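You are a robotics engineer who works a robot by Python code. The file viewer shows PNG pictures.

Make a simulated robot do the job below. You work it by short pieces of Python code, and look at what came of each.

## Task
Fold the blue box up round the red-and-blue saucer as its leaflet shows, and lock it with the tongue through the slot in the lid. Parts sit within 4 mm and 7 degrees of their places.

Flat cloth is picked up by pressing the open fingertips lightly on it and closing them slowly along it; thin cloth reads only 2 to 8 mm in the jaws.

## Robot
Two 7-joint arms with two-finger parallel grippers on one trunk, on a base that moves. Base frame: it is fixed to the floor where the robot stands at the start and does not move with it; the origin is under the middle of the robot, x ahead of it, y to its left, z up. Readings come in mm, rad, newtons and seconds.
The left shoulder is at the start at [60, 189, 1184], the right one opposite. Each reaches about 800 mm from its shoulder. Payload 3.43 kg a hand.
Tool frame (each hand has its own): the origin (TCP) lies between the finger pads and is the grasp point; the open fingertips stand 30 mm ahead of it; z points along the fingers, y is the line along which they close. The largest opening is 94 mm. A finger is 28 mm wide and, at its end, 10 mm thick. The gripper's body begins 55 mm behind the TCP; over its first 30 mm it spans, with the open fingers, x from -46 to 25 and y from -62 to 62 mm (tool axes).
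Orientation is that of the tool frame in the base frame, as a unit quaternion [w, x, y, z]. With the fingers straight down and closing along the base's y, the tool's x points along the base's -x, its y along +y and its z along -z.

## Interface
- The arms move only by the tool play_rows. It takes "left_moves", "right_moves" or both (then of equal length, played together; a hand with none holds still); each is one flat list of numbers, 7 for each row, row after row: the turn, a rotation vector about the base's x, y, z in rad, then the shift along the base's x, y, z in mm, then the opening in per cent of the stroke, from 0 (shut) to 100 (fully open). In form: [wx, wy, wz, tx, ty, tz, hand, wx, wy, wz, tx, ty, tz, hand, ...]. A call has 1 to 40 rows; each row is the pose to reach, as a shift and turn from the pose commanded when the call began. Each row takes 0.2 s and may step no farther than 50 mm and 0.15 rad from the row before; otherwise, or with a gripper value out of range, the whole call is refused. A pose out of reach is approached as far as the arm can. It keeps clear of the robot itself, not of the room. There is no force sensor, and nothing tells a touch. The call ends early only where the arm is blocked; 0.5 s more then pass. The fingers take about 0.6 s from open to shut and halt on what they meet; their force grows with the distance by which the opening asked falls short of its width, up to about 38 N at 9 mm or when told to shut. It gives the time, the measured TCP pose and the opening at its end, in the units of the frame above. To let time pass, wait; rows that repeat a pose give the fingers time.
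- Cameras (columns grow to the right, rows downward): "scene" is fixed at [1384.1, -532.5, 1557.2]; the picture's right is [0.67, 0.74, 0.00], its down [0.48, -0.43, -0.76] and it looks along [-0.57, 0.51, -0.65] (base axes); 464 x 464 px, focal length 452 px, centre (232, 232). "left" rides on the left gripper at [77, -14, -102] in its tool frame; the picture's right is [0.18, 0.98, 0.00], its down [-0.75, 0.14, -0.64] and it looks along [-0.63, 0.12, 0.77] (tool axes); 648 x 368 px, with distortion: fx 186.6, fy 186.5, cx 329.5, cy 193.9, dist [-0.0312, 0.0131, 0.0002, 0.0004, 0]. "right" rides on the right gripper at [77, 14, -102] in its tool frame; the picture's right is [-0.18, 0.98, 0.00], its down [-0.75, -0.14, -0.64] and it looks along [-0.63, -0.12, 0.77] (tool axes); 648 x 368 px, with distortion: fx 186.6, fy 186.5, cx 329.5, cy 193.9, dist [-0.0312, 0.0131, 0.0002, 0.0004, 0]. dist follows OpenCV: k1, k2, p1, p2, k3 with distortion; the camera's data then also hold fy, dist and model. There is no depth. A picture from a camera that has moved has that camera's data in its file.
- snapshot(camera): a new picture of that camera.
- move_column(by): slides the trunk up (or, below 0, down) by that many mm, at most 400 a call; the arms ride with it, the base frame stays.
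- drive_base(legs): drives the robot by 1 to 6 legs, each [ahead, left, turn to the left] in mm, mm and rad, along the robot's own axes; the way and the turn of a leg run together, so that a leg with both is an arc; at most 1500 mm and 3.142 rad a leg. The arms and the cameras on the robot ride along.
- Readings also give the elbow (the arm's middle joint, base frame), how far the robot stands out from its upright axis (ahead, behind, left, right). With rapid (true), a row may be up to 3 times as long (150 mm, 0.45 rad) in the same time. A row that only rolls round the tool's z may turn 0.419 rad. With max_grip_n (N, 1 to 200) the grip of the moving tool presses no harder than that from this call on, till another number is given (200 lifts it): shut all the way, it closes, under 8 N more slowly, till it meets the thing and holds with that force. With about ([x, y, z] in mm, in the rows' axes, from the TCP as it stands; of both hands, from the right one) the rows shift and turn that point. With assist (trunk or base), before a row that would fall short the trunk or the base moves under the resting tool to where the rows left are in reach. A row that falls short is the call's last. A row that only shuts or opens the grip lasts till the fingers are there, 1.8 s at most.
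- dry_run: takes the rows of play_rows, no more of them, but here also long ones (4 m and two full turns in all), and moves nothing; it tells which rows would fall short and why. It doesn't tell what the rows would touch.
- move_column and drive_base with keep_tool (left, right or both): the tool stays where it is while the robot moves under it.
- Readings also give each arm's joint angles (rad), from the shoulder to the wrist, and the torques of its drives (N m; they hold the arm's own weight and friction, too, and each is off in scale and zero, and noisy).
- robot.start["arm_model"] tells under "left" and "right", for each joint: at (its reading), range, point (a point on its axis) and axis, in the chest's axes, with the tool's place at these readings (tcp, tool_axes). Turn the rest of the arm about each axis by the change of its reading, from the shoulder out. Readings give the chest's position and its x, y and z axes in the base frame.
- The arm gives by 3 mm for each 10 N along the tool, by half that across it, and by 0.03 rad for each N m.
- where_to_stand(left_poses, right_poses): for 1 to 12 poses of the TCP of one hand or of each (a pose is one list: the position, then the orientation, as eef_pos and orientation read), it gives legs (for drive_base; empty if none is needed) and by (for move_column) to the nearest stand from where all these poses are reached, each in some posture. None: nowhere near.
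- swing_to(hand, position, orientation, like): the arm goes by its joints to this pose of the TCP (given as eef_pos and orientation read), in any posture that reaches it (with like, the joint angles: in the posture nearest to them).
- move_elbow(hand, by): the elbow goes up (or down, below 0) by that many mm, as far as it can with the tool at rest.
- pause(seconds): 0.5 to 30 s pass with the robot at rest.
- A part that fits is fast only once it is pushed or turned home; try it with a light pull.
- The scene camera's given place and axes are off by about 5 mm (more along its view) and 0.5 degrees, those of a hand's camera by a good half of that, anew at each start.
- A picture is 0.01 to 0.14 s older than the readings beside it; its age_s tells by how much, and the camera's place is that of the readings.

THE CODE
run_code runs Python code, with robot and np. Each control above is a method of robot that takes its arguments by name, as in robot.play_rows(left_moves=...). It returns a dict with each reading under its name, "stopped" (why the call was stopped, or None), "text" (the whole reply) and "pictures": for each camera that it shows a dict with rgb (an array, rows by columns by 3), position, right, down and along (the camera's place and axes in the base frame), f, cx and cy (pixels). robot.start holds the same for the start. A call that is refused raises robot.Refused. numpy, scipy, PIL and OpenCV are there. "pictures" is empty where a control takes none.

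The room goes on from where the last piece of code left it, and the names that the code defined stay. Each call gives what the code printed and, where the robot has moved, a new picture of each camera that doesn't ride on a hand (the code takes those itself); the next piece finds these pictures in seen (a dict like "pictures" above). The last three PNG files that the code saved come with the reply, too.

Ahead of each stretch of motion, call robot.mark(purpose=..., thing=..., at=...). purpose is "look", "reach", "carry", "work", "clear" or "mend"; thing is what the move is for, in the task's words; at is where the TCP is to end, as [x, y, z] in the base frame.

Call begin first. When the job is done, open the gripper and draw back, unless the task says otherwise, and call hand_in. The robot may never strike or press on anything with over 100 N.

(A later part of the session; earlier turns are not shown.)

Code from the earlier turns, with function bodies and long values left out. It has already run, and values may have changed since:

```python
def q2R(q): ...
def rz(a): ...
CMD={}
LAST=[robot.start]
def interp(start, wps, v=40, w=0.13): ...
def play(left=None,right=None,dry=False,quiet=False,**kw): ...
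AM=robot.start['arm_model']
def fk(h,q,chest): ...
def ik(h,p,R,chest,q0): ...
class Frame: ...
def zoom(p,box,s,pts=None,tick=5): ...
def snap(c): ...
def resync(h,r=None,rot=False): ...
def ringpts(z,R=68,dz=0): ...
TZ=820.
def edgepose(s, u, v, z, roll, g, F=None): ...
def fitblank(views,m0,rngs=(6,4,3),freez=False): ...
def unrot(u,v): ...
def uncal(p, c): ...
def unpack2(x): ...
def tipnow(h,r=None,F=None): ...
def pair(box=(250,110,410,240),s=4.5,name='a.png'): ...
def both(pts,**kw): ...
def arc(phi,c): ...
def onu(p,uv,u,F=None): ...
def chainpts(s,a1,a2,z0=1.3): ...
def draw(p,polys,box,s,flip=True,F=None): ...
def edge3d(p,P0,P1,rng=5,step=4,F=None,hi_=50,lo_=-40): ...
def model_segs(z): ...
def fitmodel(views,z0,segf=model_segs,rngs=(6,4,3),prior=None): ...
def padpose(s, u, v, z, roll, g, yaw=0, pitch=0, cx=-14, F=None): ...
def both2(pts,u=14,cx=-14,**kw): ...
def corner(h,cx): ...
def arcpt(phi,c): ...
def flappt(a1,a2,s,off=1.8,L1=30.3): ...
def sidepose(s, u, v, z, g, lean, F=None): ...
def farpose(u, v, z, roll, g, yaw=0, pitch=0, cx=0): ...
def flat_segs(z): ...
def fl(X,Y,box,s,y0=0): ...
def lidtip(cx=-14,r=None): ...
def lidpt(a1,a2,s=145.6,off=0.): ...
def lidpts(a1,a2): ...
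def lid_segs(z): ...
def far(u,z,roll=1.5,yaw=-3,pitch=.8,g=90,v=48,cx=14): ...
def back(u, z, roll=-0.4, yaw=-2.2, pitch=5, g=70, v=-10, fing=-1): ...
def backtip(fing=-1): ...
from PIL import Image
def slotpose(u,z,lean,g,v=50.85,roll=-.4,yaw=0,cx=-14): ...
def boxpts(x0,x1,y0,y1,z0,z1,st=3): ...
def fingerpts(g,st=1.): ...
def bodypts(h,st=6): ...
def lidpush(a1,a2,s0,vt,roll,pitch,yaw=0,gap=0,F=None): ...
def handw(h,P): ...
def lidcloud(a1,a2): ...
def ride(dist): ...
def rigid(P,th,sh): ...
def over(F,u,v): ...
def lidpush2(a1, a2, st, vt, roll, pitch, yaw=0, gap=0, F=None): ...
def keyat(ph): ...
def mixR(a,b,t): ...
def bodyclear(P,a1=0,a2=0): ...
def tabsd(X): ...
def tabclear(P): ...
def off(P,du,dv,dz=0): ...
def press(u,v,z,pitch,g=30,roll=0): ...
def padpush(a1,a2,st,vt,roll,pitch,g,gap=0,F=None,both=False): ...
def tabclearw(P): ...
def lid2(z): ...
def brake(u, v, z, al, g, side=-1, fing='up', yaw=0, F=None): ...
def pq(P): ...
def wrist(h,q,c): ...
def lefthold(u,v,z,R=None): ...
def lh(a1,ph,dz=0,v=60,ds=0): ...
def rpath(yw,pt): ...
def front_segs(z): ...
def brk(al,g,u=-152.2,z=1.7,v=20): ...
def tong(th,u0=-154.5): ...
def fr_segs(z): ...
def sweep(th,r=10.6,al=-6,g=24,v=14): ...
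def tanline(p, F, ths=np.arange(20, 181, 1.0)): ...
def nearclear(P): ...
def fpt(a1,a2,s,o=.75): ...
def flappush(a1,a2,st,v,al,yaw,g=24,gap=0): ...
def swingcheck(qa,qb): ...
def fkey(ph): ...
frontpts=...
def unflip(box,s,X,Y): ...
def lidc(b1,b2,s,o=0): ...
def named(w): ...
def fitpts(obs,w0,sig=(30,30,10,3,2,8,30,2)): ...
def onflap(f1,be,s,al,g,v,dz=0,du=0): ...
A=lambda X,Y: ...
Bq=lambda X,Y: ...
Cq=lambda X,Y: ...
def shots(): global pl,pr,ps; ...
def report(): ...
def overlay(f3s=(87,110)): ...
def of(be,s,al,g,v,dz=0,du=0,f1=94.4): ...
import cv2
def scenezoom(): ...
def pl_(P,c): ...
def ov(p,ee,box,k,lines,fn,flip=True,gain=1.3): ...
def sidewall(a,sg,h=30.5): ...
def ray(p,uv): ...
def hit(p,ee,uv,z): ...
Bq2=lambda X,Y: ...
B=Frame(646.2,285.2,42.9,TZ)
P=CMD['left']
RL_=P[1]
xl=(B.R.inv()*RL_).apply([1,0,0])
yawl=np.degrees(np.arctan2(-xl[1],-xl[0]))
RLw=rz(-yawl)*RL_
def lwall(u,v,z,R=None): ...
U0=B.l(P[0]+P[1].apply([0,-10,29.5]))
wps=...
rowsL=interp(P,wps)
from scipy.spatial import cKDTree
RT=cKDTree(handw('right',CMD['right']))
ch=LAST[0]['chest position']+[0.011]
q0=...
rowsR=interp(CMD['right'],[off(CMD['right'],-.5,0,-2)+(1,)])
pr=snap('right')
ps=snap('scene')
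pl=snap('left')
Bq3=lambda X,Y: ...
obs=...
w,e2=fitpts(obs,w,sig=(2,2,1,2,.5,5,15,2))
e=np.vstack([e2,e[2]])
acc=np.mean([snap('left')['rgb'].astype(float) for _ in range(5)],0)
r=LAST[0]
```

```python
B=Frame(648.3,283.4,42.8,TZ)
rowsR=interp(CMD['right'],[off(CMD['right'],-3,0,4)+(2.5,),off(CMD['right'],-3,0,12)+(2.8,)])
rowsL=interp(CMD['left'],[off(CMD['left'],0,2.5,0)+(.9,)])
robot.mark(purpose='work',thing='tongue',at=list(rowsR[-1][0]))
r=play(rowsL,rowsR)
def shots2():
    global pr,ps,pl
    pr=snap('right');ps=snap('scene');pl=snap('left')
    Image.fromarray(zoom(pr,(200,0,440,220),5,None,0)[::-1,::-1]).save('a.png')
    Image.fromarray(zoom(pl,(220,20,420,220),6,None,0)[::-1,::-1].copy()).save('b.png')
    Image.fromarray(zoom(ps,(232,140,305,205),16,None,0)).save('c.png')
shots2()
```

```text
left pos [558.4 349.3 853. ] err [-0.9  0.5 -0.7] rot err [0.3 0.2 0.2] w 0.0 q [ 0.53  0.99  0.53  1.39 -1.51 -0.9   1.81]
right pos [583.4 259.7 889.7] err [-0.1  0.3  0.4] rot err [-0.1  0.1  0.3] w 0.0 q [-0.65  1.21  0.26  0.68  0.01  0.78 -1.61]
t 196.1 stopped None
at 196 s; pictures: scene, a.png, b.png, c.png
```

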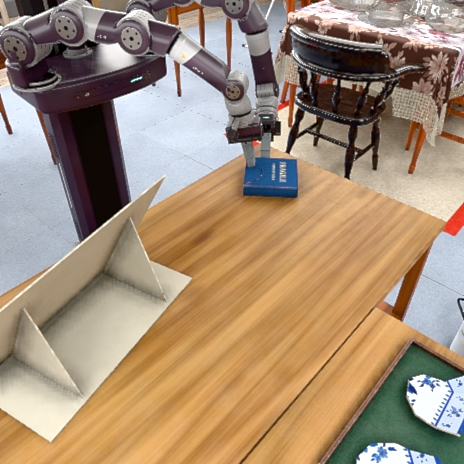

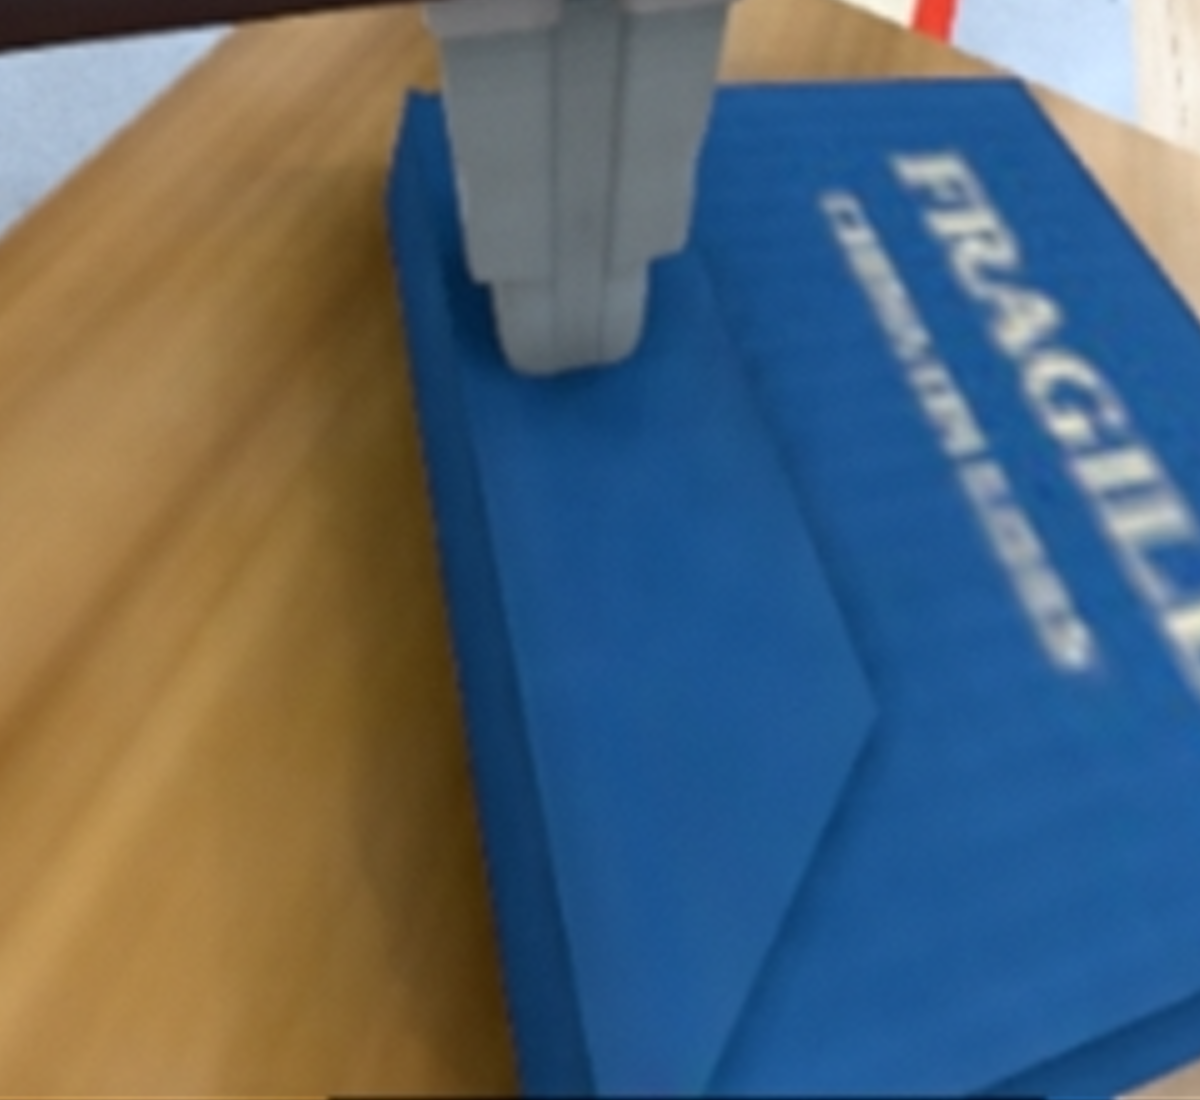

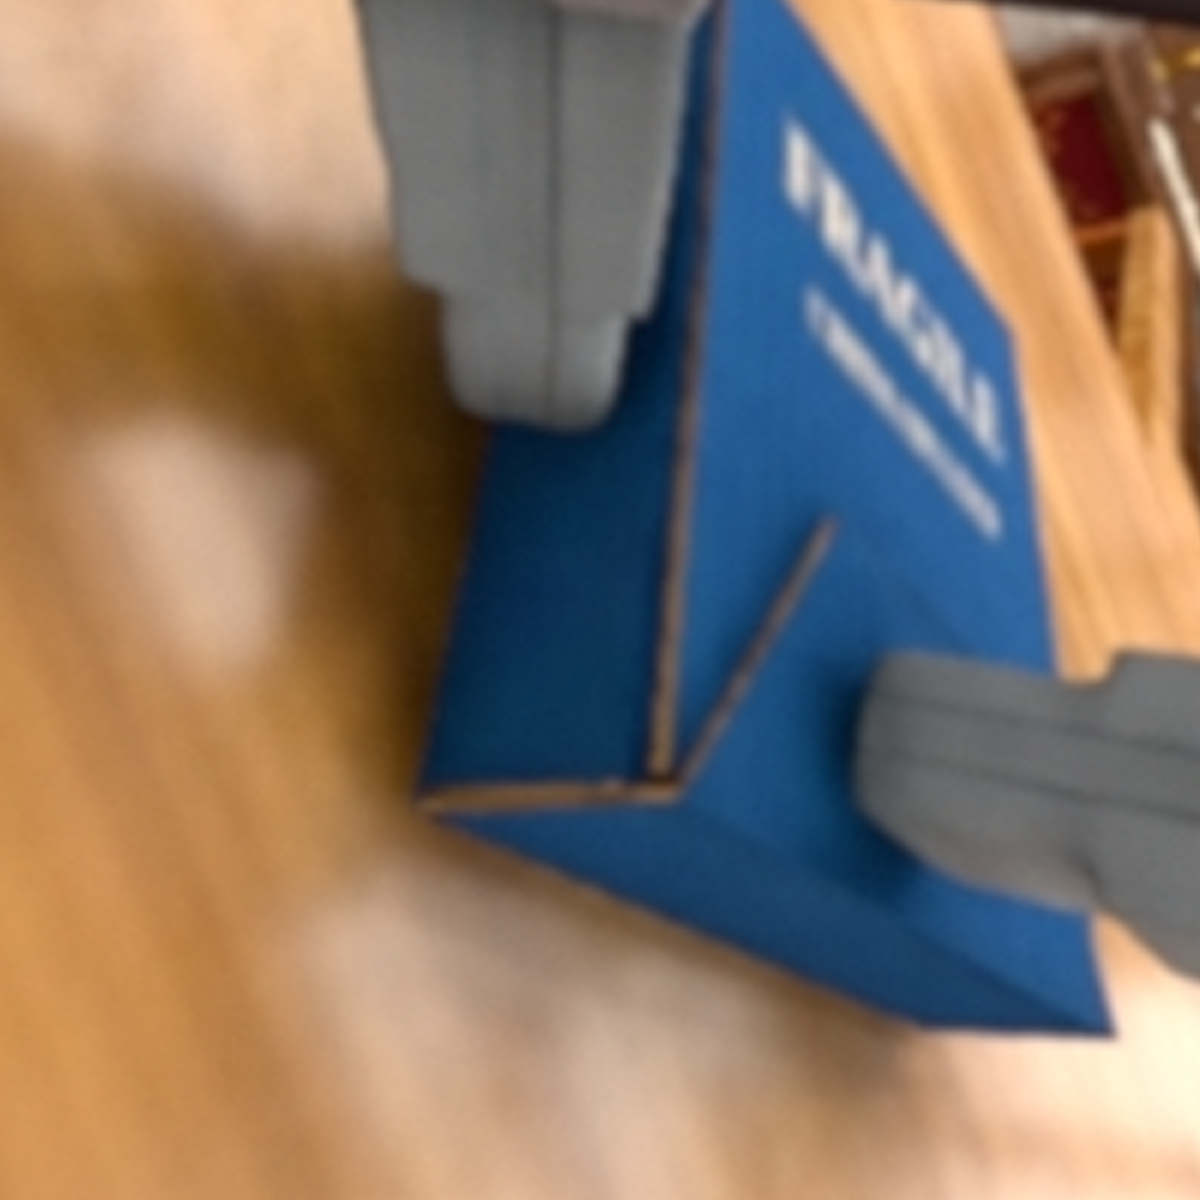

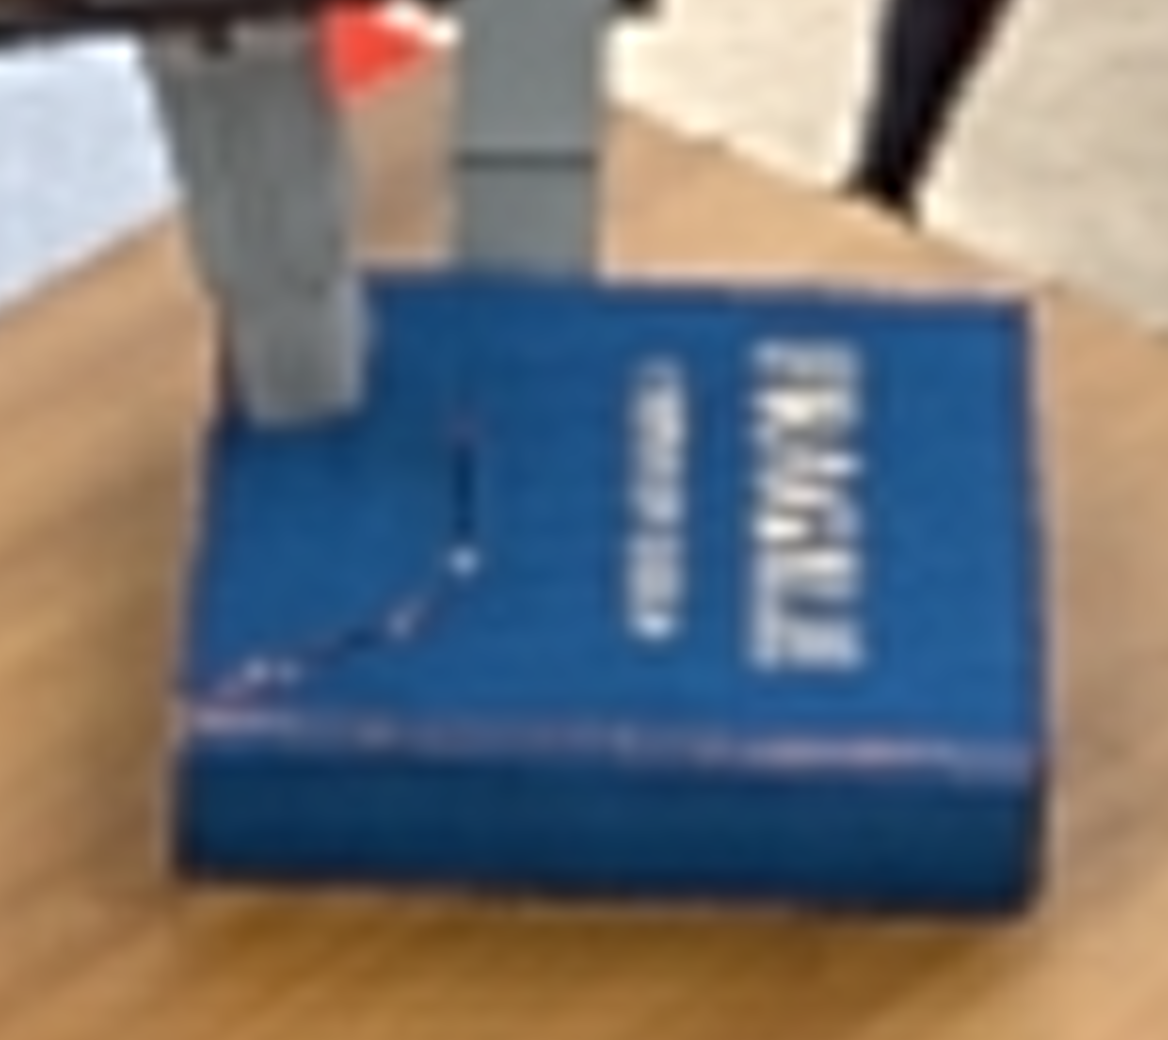

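```python
obs=[(pr,{'fcr':A(878,708),'lfl':A(1020,78),'frl':A(408,90)}),(pl,{'frl':Bq3(680,790),'lnl':Bq3(660,770),'bfl':Bq3(417,803),'frr':Bq3(1115,1034),'bfr':Bq3(925,1026),'fcl':Bq3(833,517),'lfr':Bq3(1013,328)})]
w,e2=fitpts(obs,w,sig=(2,2,1,2,.5,5,15,2));e=np.vstack([e2,e[2]]);report()
acc=np.mean([snap('left')['rgb'].astype(float) for _ in range(5)],0)
Image.fromarray(zoom(dict(pl,rgb=np.clip(acc*1.8,0,255).astype(np.uint8)),(265,75,360,150),13,None,0)[::-1,::-1].copy()).save('b.png')
accR=np.mean([snap('right')['rgb'].astype(float) for _ in range(5)],0)
Image.fromarray(zoom(dict(pr,rgb=np.clip(accR*1.5,0,255).astype(np.uint8)),(90,0,250,70),8,None,0)).save('a.png')
def redges(accR,xs):
    out=[]
    for x in xs:
        c=accR[1:90,x];bl=c[:,2]-c[:,0];i=np.argmax(bl>20);y1=i+1-(bl[i]-20)/(bl[i]-bl[i-1])
        gr=np.diff(cv2.GaussianBlur(c[:,2].reshape(-1,1),(1,3),0).ravel());j=i+3+np.argmax(gr[i+3:i+25]);out.append((x,y1,j+1.5))
    return np.array(out)
E_=redges(accR,(130,150,170,190));print(E_.round(1))
print(hit(pr,e[0],E_[:,[0,2]],33.8).round(1),hit(pr,e[0],E_[:,[0,1]],31).round(1))
```

```text
[647.8 283.3  42.9  91.8  88.5  92.3  86.9  87. ] [-1.   0.3  0.3  1.3 -0.3  0.9]
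[ 0.2 -0.1  0.2  0.7 -0.3  0.1 -0.3 -0.  -0.   0.2 -0.  -0.1  0.1  0.1
  0.4  0.2 -0.2 -0.1 -0.2 -0.6]
beta 0.9 {'sfl': array([-26.6,  27. ,  33.3]), 'snl': array([-32.6,  27. ,  33.3]), 'ttl': array([-27.7,  20. ,  20.8]), 'trl': array([-28.7,  25.5,  35.9]), 'frl': array([-73.6,  74.7,  35.2])}
pad tips [[-57.7  27.2  41.1]
 [-57.7  27.2  41.1]]
[[130.   40.5  52.5]
 [150.   31.3  43.5]
 [170.   21.6  34.5]
 [190.   12.3  26.5]]
[[ 66.1 -75.6  33.8]
 [ 44.5 -75.7  33.8]
 [ 25.  -75.7  33.8]
 [  7.7 -75.3  33.8]] [[ 62.2 -81.1  31. ]
 [ 41.3 -81.   31. ]
 [ 22.1 -81.1  31. ]
 [  4.9 -81.   31. ]]
at 196 s; pictures: b.png, a.png
```

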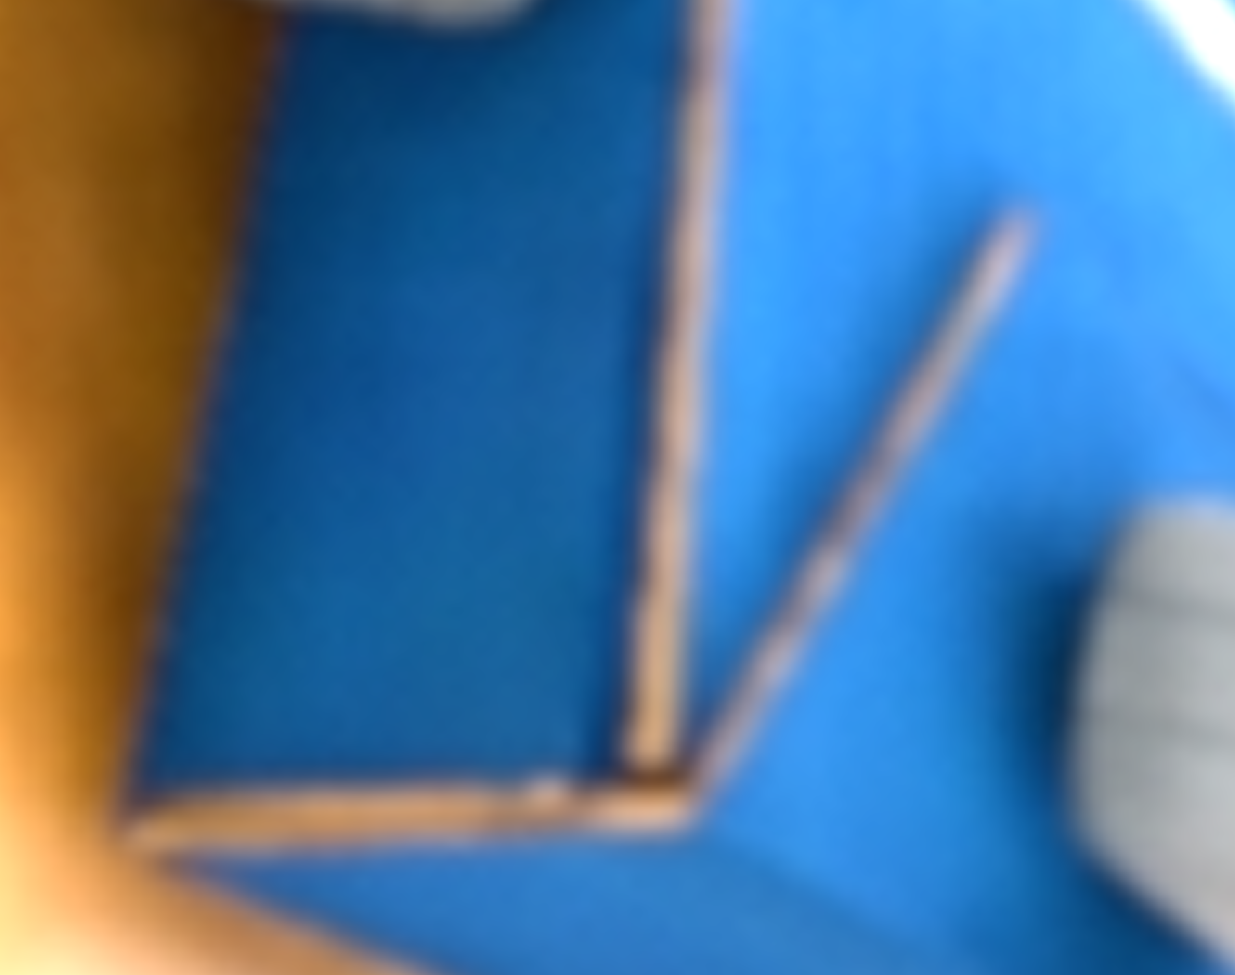

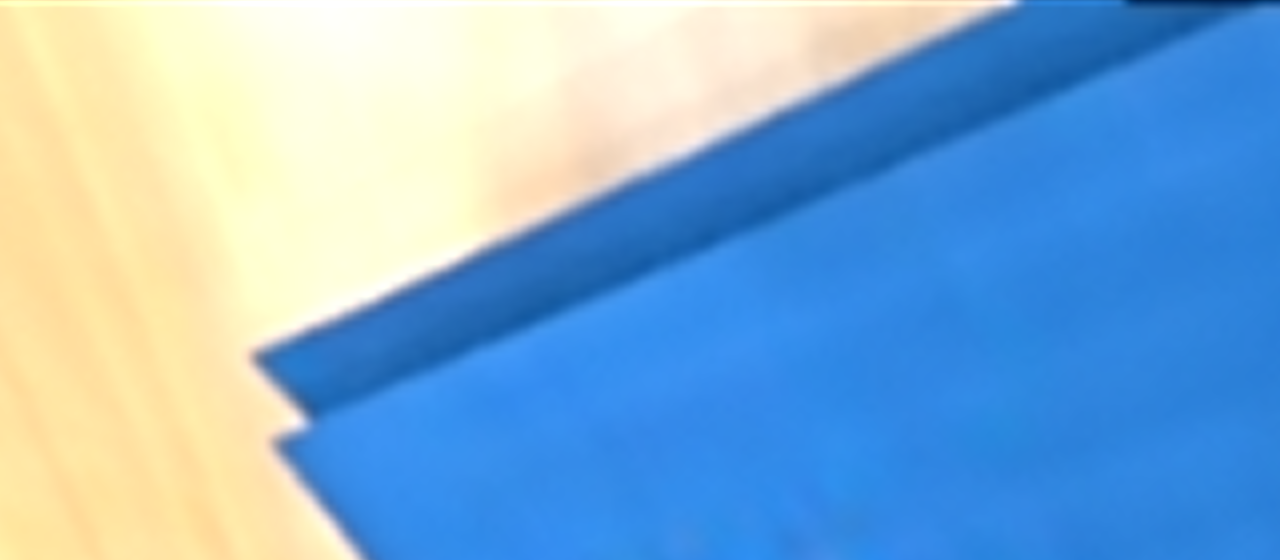

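```python
B=Frame(647.8,283.3,42.9,TZ)
def rw(u,v,z,al,yaw=0): return brake(u,v,z,al,0,fing='low',yaw=yaw)
P=CMD['right'];print(B.l(P[0]+P[1].apply([0,0,29.5])))
wps=[rw(-52,10,47,14,-2)+(20,.06),rw(-24,-75,49,27,-.5)+(32,.09),rw(-17,-98,42,30)+(26,),rw(-15,-101,24,30)+(18,),rw(-15,-96,21,30)+(8,),rw(-15,-86.8,21,30)+(3.2,)]
rowsR=interp(P,wps)
LTn=cKDTree(handw('left',CMD['left']))
boxP=cKDTree(B.w(boxpts(-77,77,-81,77,0,36.5,1.5)))
q0=np.array(LAST[0]['right_joint angles']);ch=LAST[0]['chest position']+[0.011]
for Q in rowsR:
    H=handw('right',Q);q0,er=ik('right',Q[0],Q[1],ch,q0)
    print(B.l(Q[0]+Q[1].apply([0,0,29.5])).round(1),'minz',B.l(H)[:,2].min().round(1),'left',LTn.query(H)[0].min().round(1),'box',boxP.query(H)[0].min().round(1),q0.round(2),round(er,1))
r=play(None,rowsR,dry=True)
print(B.l(CMD['left'][0]+CMD['left'][1].apply([0,-10,29.5])))
```

```text
[-57.244  25.951  40.4  ]
[-52.  10.  47.] minz 44.6 left 60.9 box 8.1 [-0.63  1.22  0.25  0.67  0.03  0.77 -1.67] 0.0
[-42.6 -18.4  47.5] minz 44.4 left 86.5 box 7.9 [-0.58  1.2   0.28  0.68  0.08  0.68 -1.77] 0.0
[-33.3 -46.7  48.2] minz 44.3 left 113.2 box 7.8 [-0.52  1.2   0.3   0.66  0.14  0.6  -1.88] 0.0
[-24. -75.  49.] minz 44.5 left 140.9 box 8.0 [-0.47  1.22  0.31  0.63  0.24  0.54 -2.02] 0.0
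[-17. -98.  42.] minz 37.0 left 159.5 box 3.1 [-0.43  1.28  0.3   0.56  0.32  0.52 -2.13] 0.0
[-16.  -99.5  33. ] minz 28.0 left 156.1 box 4.5 [-0.42  1.32  0.28  0.54  0.32  0.53 -2.13] 0.0
[ -15. -101.   24.] minz 19.0 left 153.1 box 6.0 [-0.42  1.37  0.26  0.51  0.32  0.53 -2.13] 0.0
[-15. -96.  21.] minz 16.0 left 147.5 box 1.0 [-0.43  1.36  0.26  0.51  0.32  0.52 -2.13] 0.0
[-15.  -92.9  21. ] minz 16.0 left 144.8 box 0.8 [-0.44  1.35  0.27  0.52  0.32  0.52 -2.12] 0.0
[-15.  -89.9  21. ] minz 16.0 left 142.2 box 0.7 [-0.44  1.35  0.28  0.53  0.32  0.51 -2.12] 0.0
[-15.  -86.8  21. ] minz 16.0 left 139.6 box 0.2 [-0.45  1.34  0.29  0.54  0.32  0.5  -2.11] 0.0
every row is in reach
[-19.874  78.481  24.5  ]
at 196 s; pictures: scene
```

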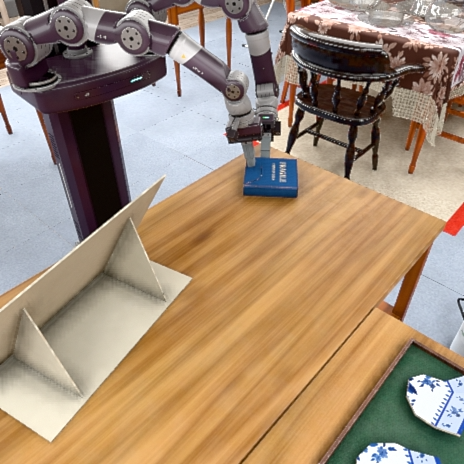

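```python
wps=[rw(-52,10,47.5,14,-2)+(20,.06),rw(-24,-76,50,27,-.5)+(32,.09),rw(-17,-101,43,30)+(28,),rw(-15,-103,25,30)+(20,),rw(-15,-96,21,30)+(9,),rw(-15,-86.8,21,30)+(3.2,)]
rowsR=interp(CMD['right'],wps)
n=len(rowsR);L0=CMD['left']
rowsL=[L0]*(n-4)+[off(L0,0,-1.2*i,0) for i in (1,2,3,4)]
robot.mark(purpose='work',thing='right side wall',at=list(rowsR[-1][0]))
r=play(rowsL,rowsR)
shots2()
Image.fromarray(zoom(pr,(170,20,470,300),4,None,0)[::-1,::-1].copy()).save('a.png')
```

```text
left pos [560.6 347.7 853.2] err [-2.   2.4 -0.5] rot err [ 0.3  0.3 -0. ] w 0.0 q [ 0.52  0.98  0.55  1.37 -1.51 -0.9   1.82]
right pos [686.2 199.6 868.3] err [1.1 0.1 1.8] rot err [-0.   0.2 -0.1] w 0.0 q [-0.44  1.32  0.25  0.62  0.34  0.47 -2.13]
t 198.5 stopped None
at 198 s; pictures: scene, b.png, c.png, a.png
```

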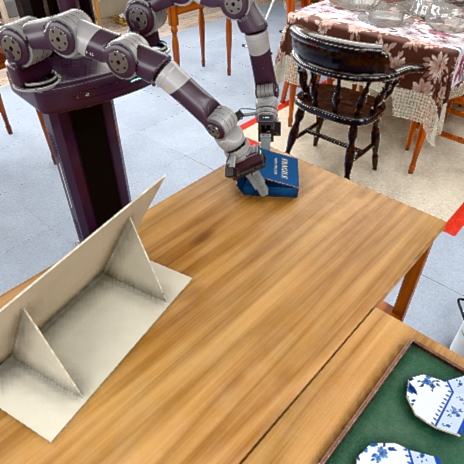

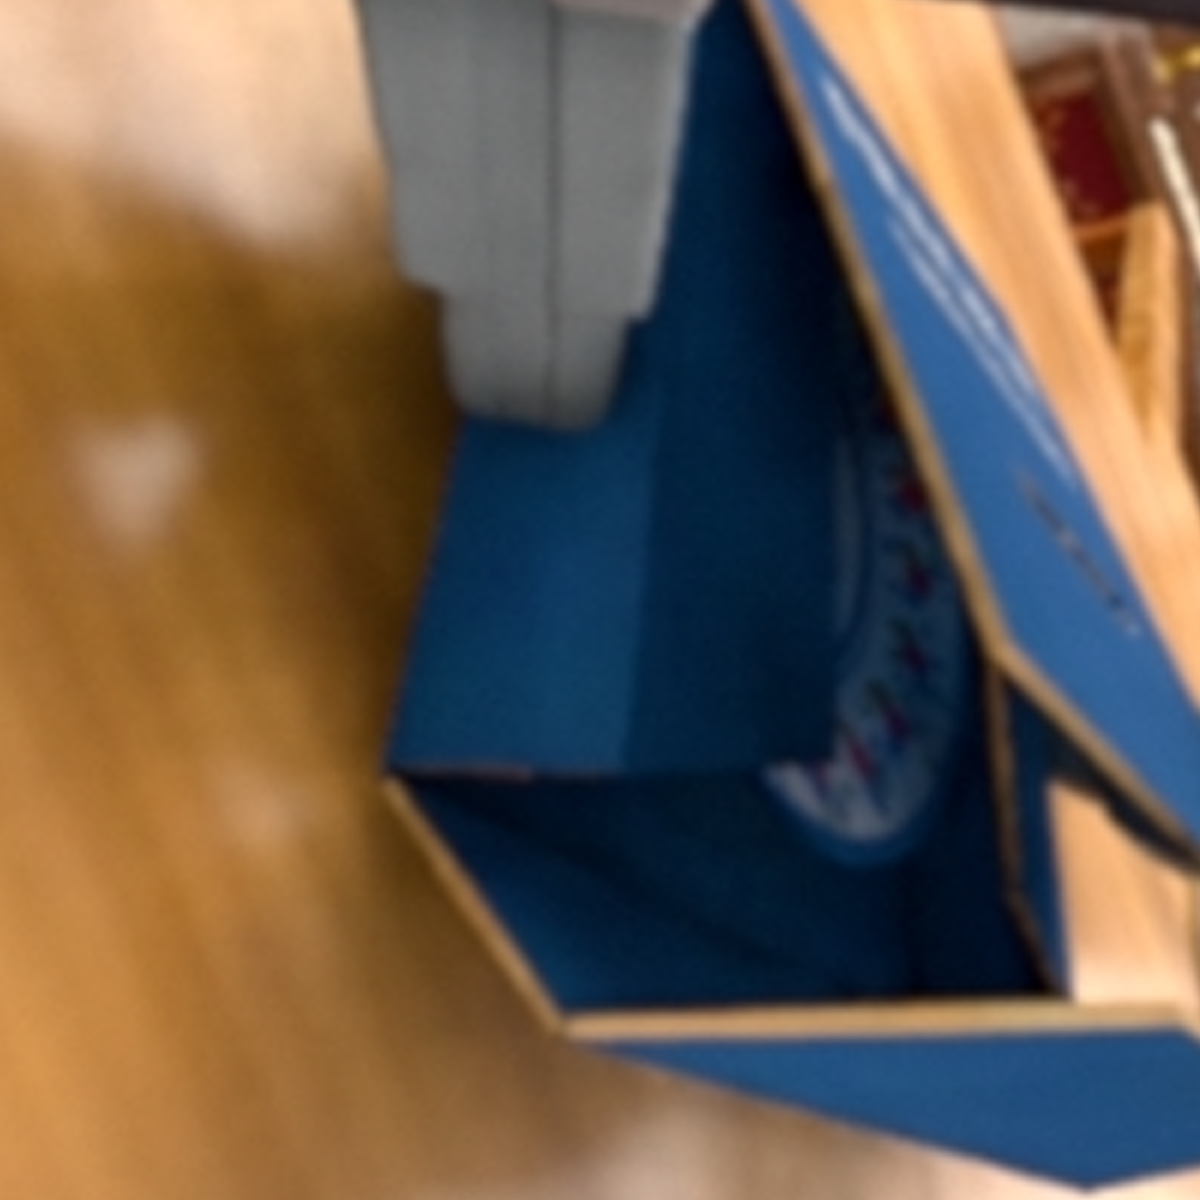

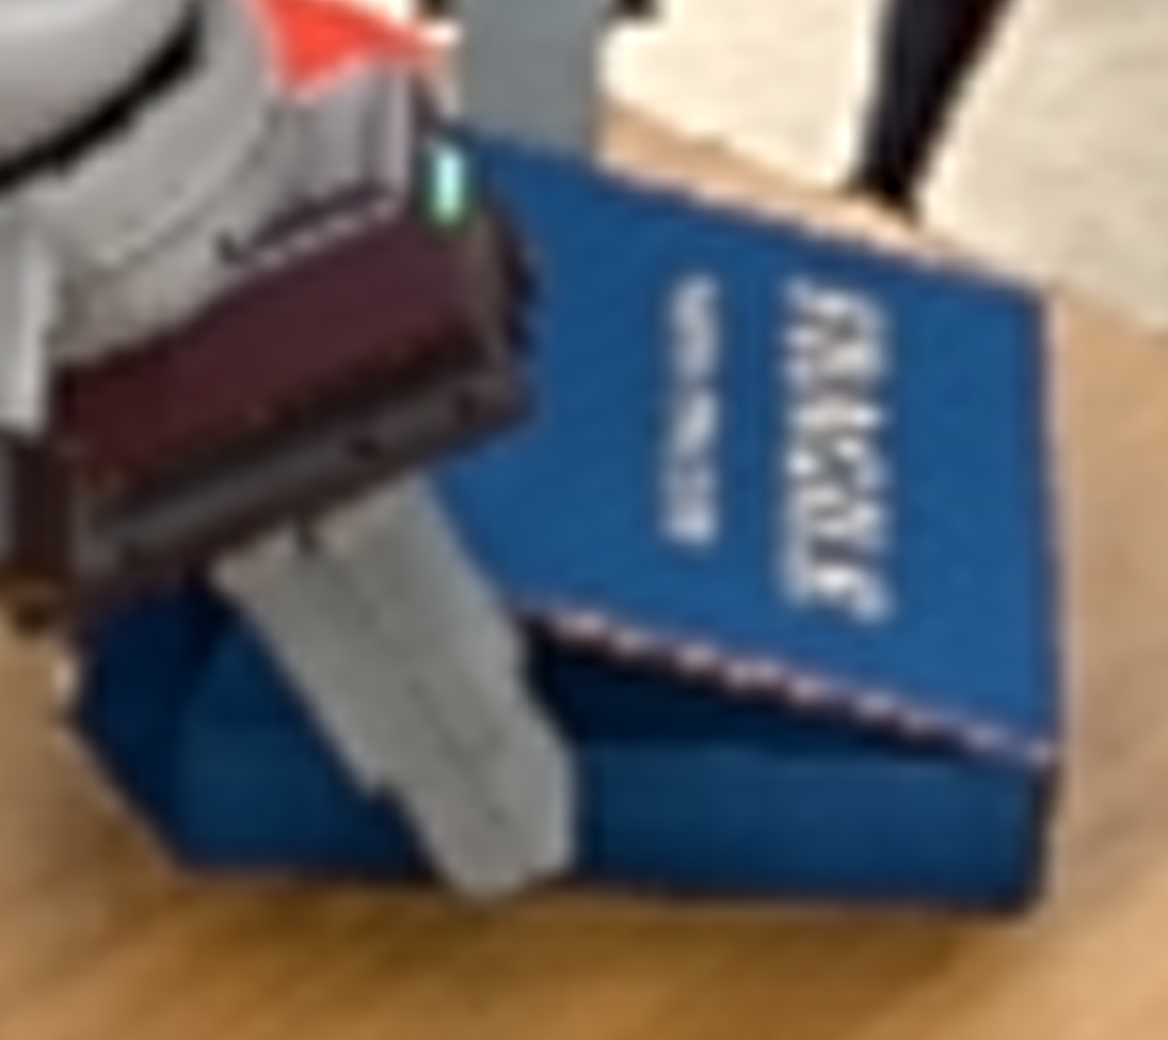

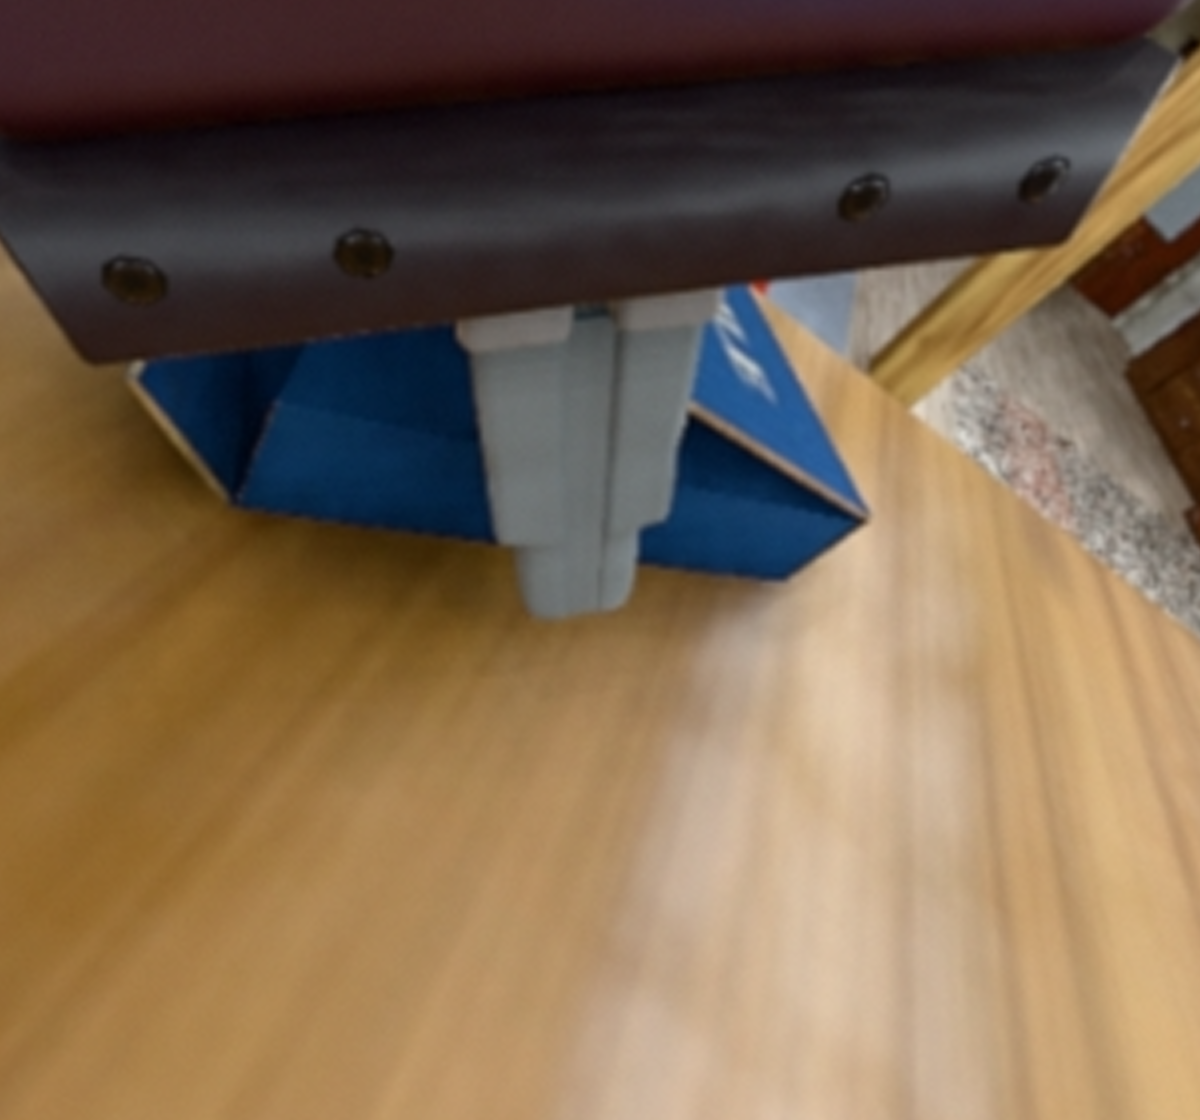

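```python
accL=np.mean([snap('left')['rgb'].astype(float) for _ in range(4)],0);accR=np.mean([snap('right')['rgb'].astype(float) for _ in range(4)],0)
gam=lambda a:(255*(np.clip(a,0,255)/255)**.7).astype(np.uint8)
Image.fromarray(zoom(dict(pl,rgb=gam(accL)),(100,0,420,240),4.5,None,0)[::-1,::-1].copy()).save('b.png')
Image.fromarray(zoom(dict(pr,rgb=gam(accR)),(230,130,480,260),5.5,None,0)[::-1,::-1].copy()).save('a.png')
Image.fromarray(zoom(ps,(200,110,320,215),10,None,0)).save('c.png')
print(LAST[0]['text'])
```

```text
time: 198.5
left_eef_pos: [560.6, 347.7, 853.2]
left_orientation: [0.179, -0.319, 0.834, -0.414]
left_gripper_width: 0.0
left_joint angles: [0.518, 0.983, 0.546, 1.374, -1.506, -0.901, 1.822]
left_joint torques: [0.2, -20.83, -6.13, -2.52, 0.27, -1.6, 0.04]
left_elbow: [357.5, 414.5, 1230.1]
right_eef_pos: [686.2, 199.6, 868.3]
right_orientation: [-0.236, 0.885, -0.387, 0.102]
right_gripper_width: 0.0
right_joint angles: [-0.438, 1.323, 0.248, 0.621, 0.335, 0.468, -2.133]
right_joint torques: [-0.97, -18.34, -10.43, -4.44, 0.37, -0.04, 0.03]
right_elbow: [393.8, 24.5, 1176.3]
left joints allow a turn about the tool's z of: [5.411, -1.222]
right joints allow a turn about the tool's z of: [5.061, -0.873]
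trunk travel left (down, up): [-741.0, 249.0]
robot x, y, heading: [50.5, 73.0, 0.011]
stands out: [666.0, 256.0, 445.0, 274.0]
chest position: [50.7, 78.8, 1170.5]
chest axes: [[0.9999, 0.0112, -0.0026], [-0.0112, 0.9999, -0.0014], [0.0025, 0.0014, 1.0]]
at 198 s; pictures: b.png, a.png, c.png
```

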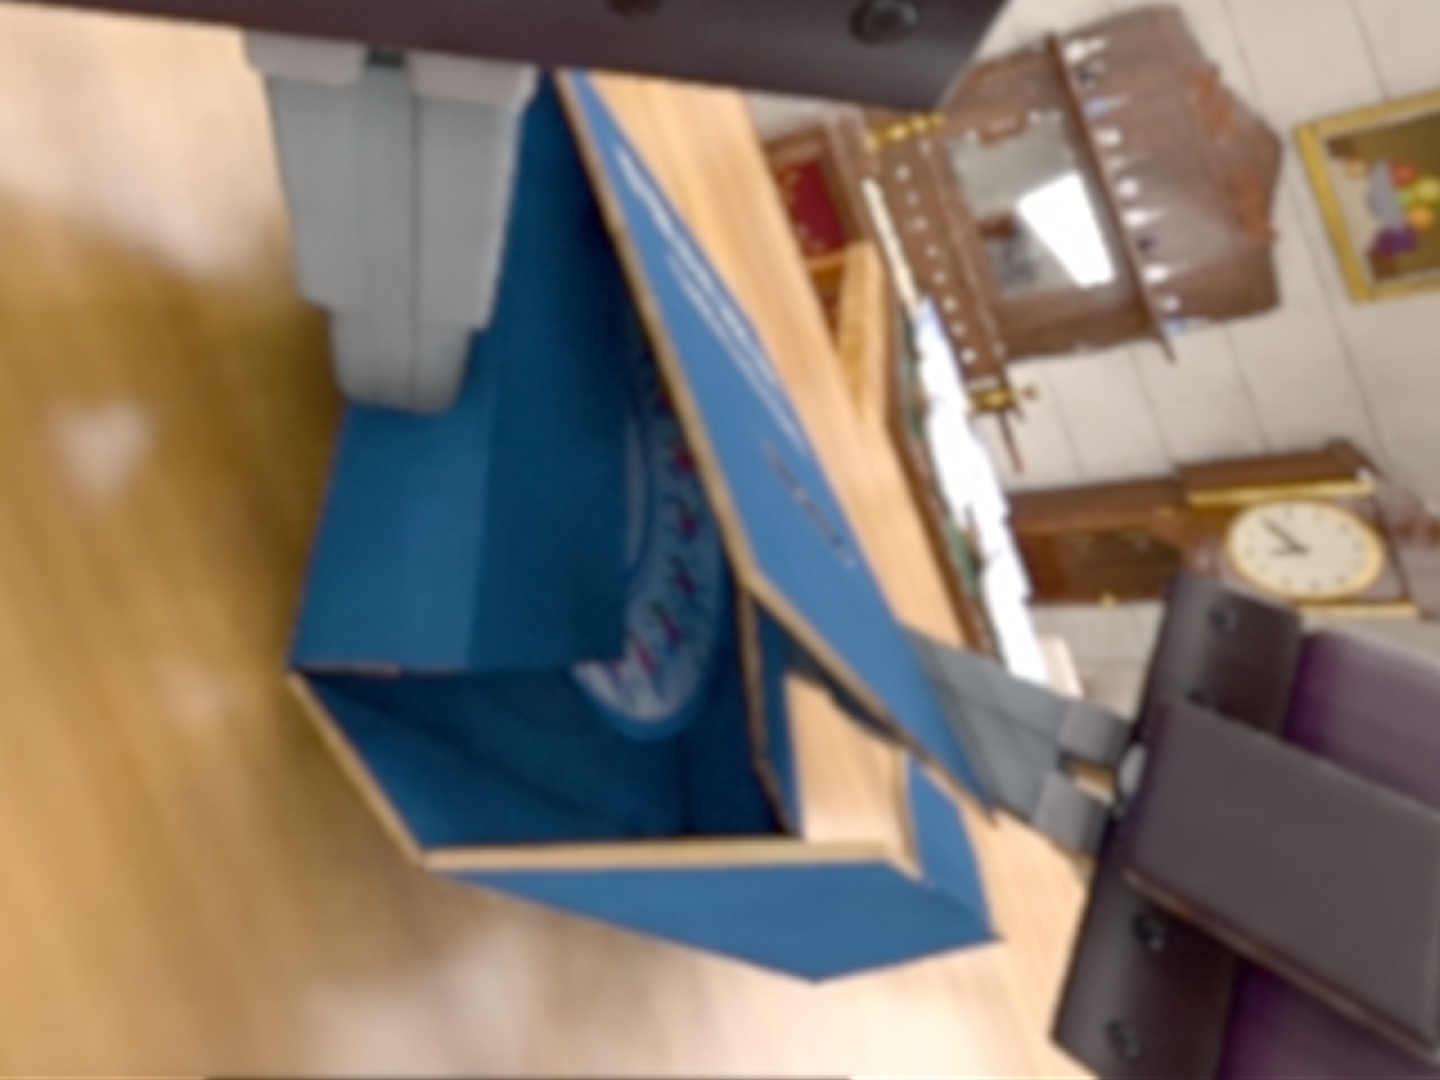

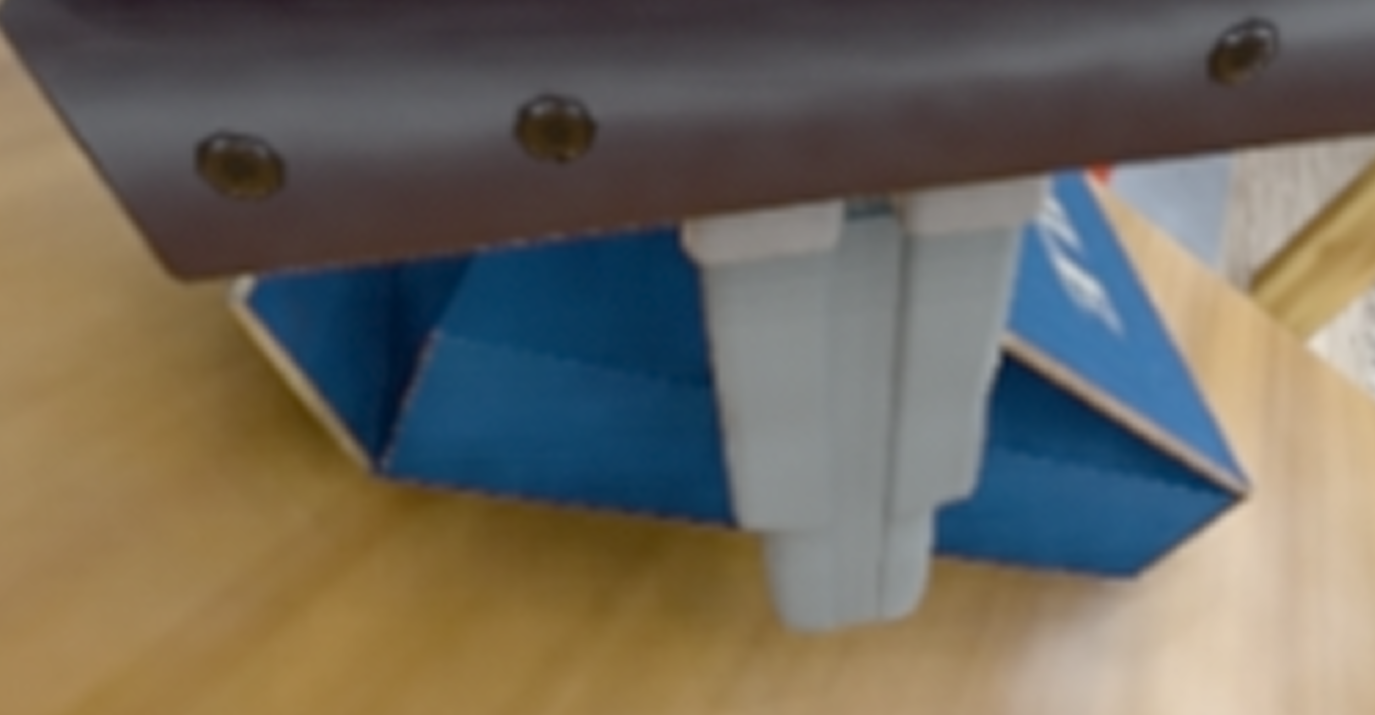

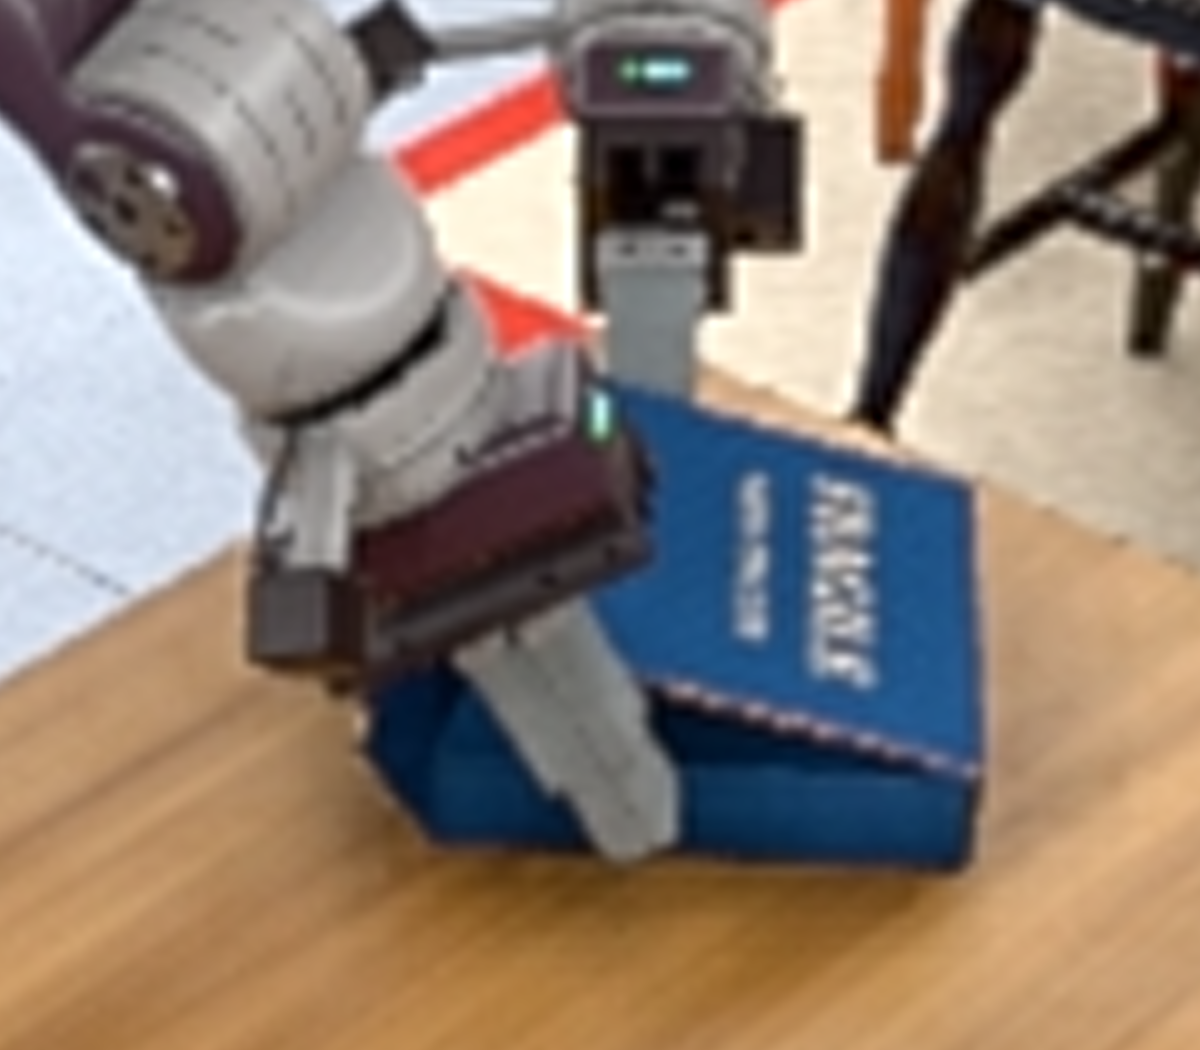

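```python
Bq4=lambda X,Y:unflip((100,0,420,240),4.5,X,Y);A4=lambda X,Y:unflip((230,130,480,260),5.5,X,Y);C4=lambda X,Y:np.array([200+X/10,110+Y/10])
obs=[(pr,{'bfr':A4(375,474),'frr':A4(235,298),'bbr':A4(1137,576),'lfr':A4(1250,490)}),
     (pl,{'bfl':Bq4(288,672),'frl':Bq4(420,858),'fcl':Bq4(888,852),'lnl':Bq4(748,580),'lnr':Bq4(998,825),'fcr':Bq4(1000,938),'frr':Bq4(815,982),'trl':Bq4(920,876),'ttl':Bq4(912,760)}),
     (ps,{'bfr':C4(432,842),'bbr':C4(968,870),'lfr':C4(980,772),'lfl':C4(973,483)})]
w0=np.array([647,284,43,90,70,55,40,87.])
w,e=fitpts(obs,w0,sig=(10,10,5,20,20,20,20,20));report()
D=named(w);print({k:np.round(D[k],1) for k in ('lfl','lnl','fcl','ttl')})
def allines(w,sl=(90,80),sr=(90,80)):
    D=named(w);b1,b2=w[3:5]
    return [([D[k] for k in ('bbl','lfl','lnl','lnr','lfr','bbr','bfr','bfl','bbl')],'yellow'),(frontpts(*w[5:8]),'lime'),(chainpts(1,*sl),'red'),(chainpts(-1,*sr),'red')]
ov(pl,e[1],(170,0,400,240),5,allines(w),'b.png',gain=1.6)
ov(pr,e[0],(230,130,480,260),5.5,allines(w),'a.png',gain=1.6)
ov(ps,e[2],(225,135,305,205),14,allines(w),'c.png',flip=False)
F=Frame(*w[:3],TZ);r=LAST[0]
print(F.l(np.array(r['right_eef_pos'])+e[0]+q2R(r['right_orientation']).apply([[-14,0,29.5],[-14,0,-20]])),F.l(np.array(r['left_eef_pos'])+e[1]+q2R(r['left_orientation']).apply([0,-10,29.5])))
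```

```text
[646.  285.9  42.8  89.9  75.6  52.8  49.1  72.6] [-0.  -0.4  0.2  0.2  0.7 -0.1 -0.2 -0.3  0. ]
[ 0.6  0.2 -0.2 -0.6  0.1 -0.2 -0.6  1.  -0.1  0.3 -0.1 -0.2  0.2 -0.8
 -0.3  0.3  0.6 -1.  -2.  -0.2  0.3  0.4  0.8  0.1 -0.1  1.5 -1.   0.3
  0.4  0.2  0.4 -0.5 -0.4 -0.1]
beta 78.1 {'sfl': array([-22.1,  27. ,  59.2]), 'snl': array([-27.9,  27. ,  60.7]), 'ttl': array([-71.7,  20. ,  73.5]), 'trl': array([-86.7,  25.5,  72.1]), 'frl': array([-95.9,  74.7,  28.2])}
pad tips [[-14.7 -90.9  22.9]
 [-14.7 -90.9  22.9]]
{'lfl': array([75.8, 74.7, 33.7]), 'lnl': array([-65.8,  74.7,  69.8]), 'fcl': array([-86.7,  40. ,  72.1]), 'ttl': array([-71.7,  20. ,  73.5])}
[[-14.664 -76.856  22.972]
 [-39.272 -76.964  65.922]] [-19.759  73.986  23.631]
at 198 s; pictures: b.png, a.png, c.png
```

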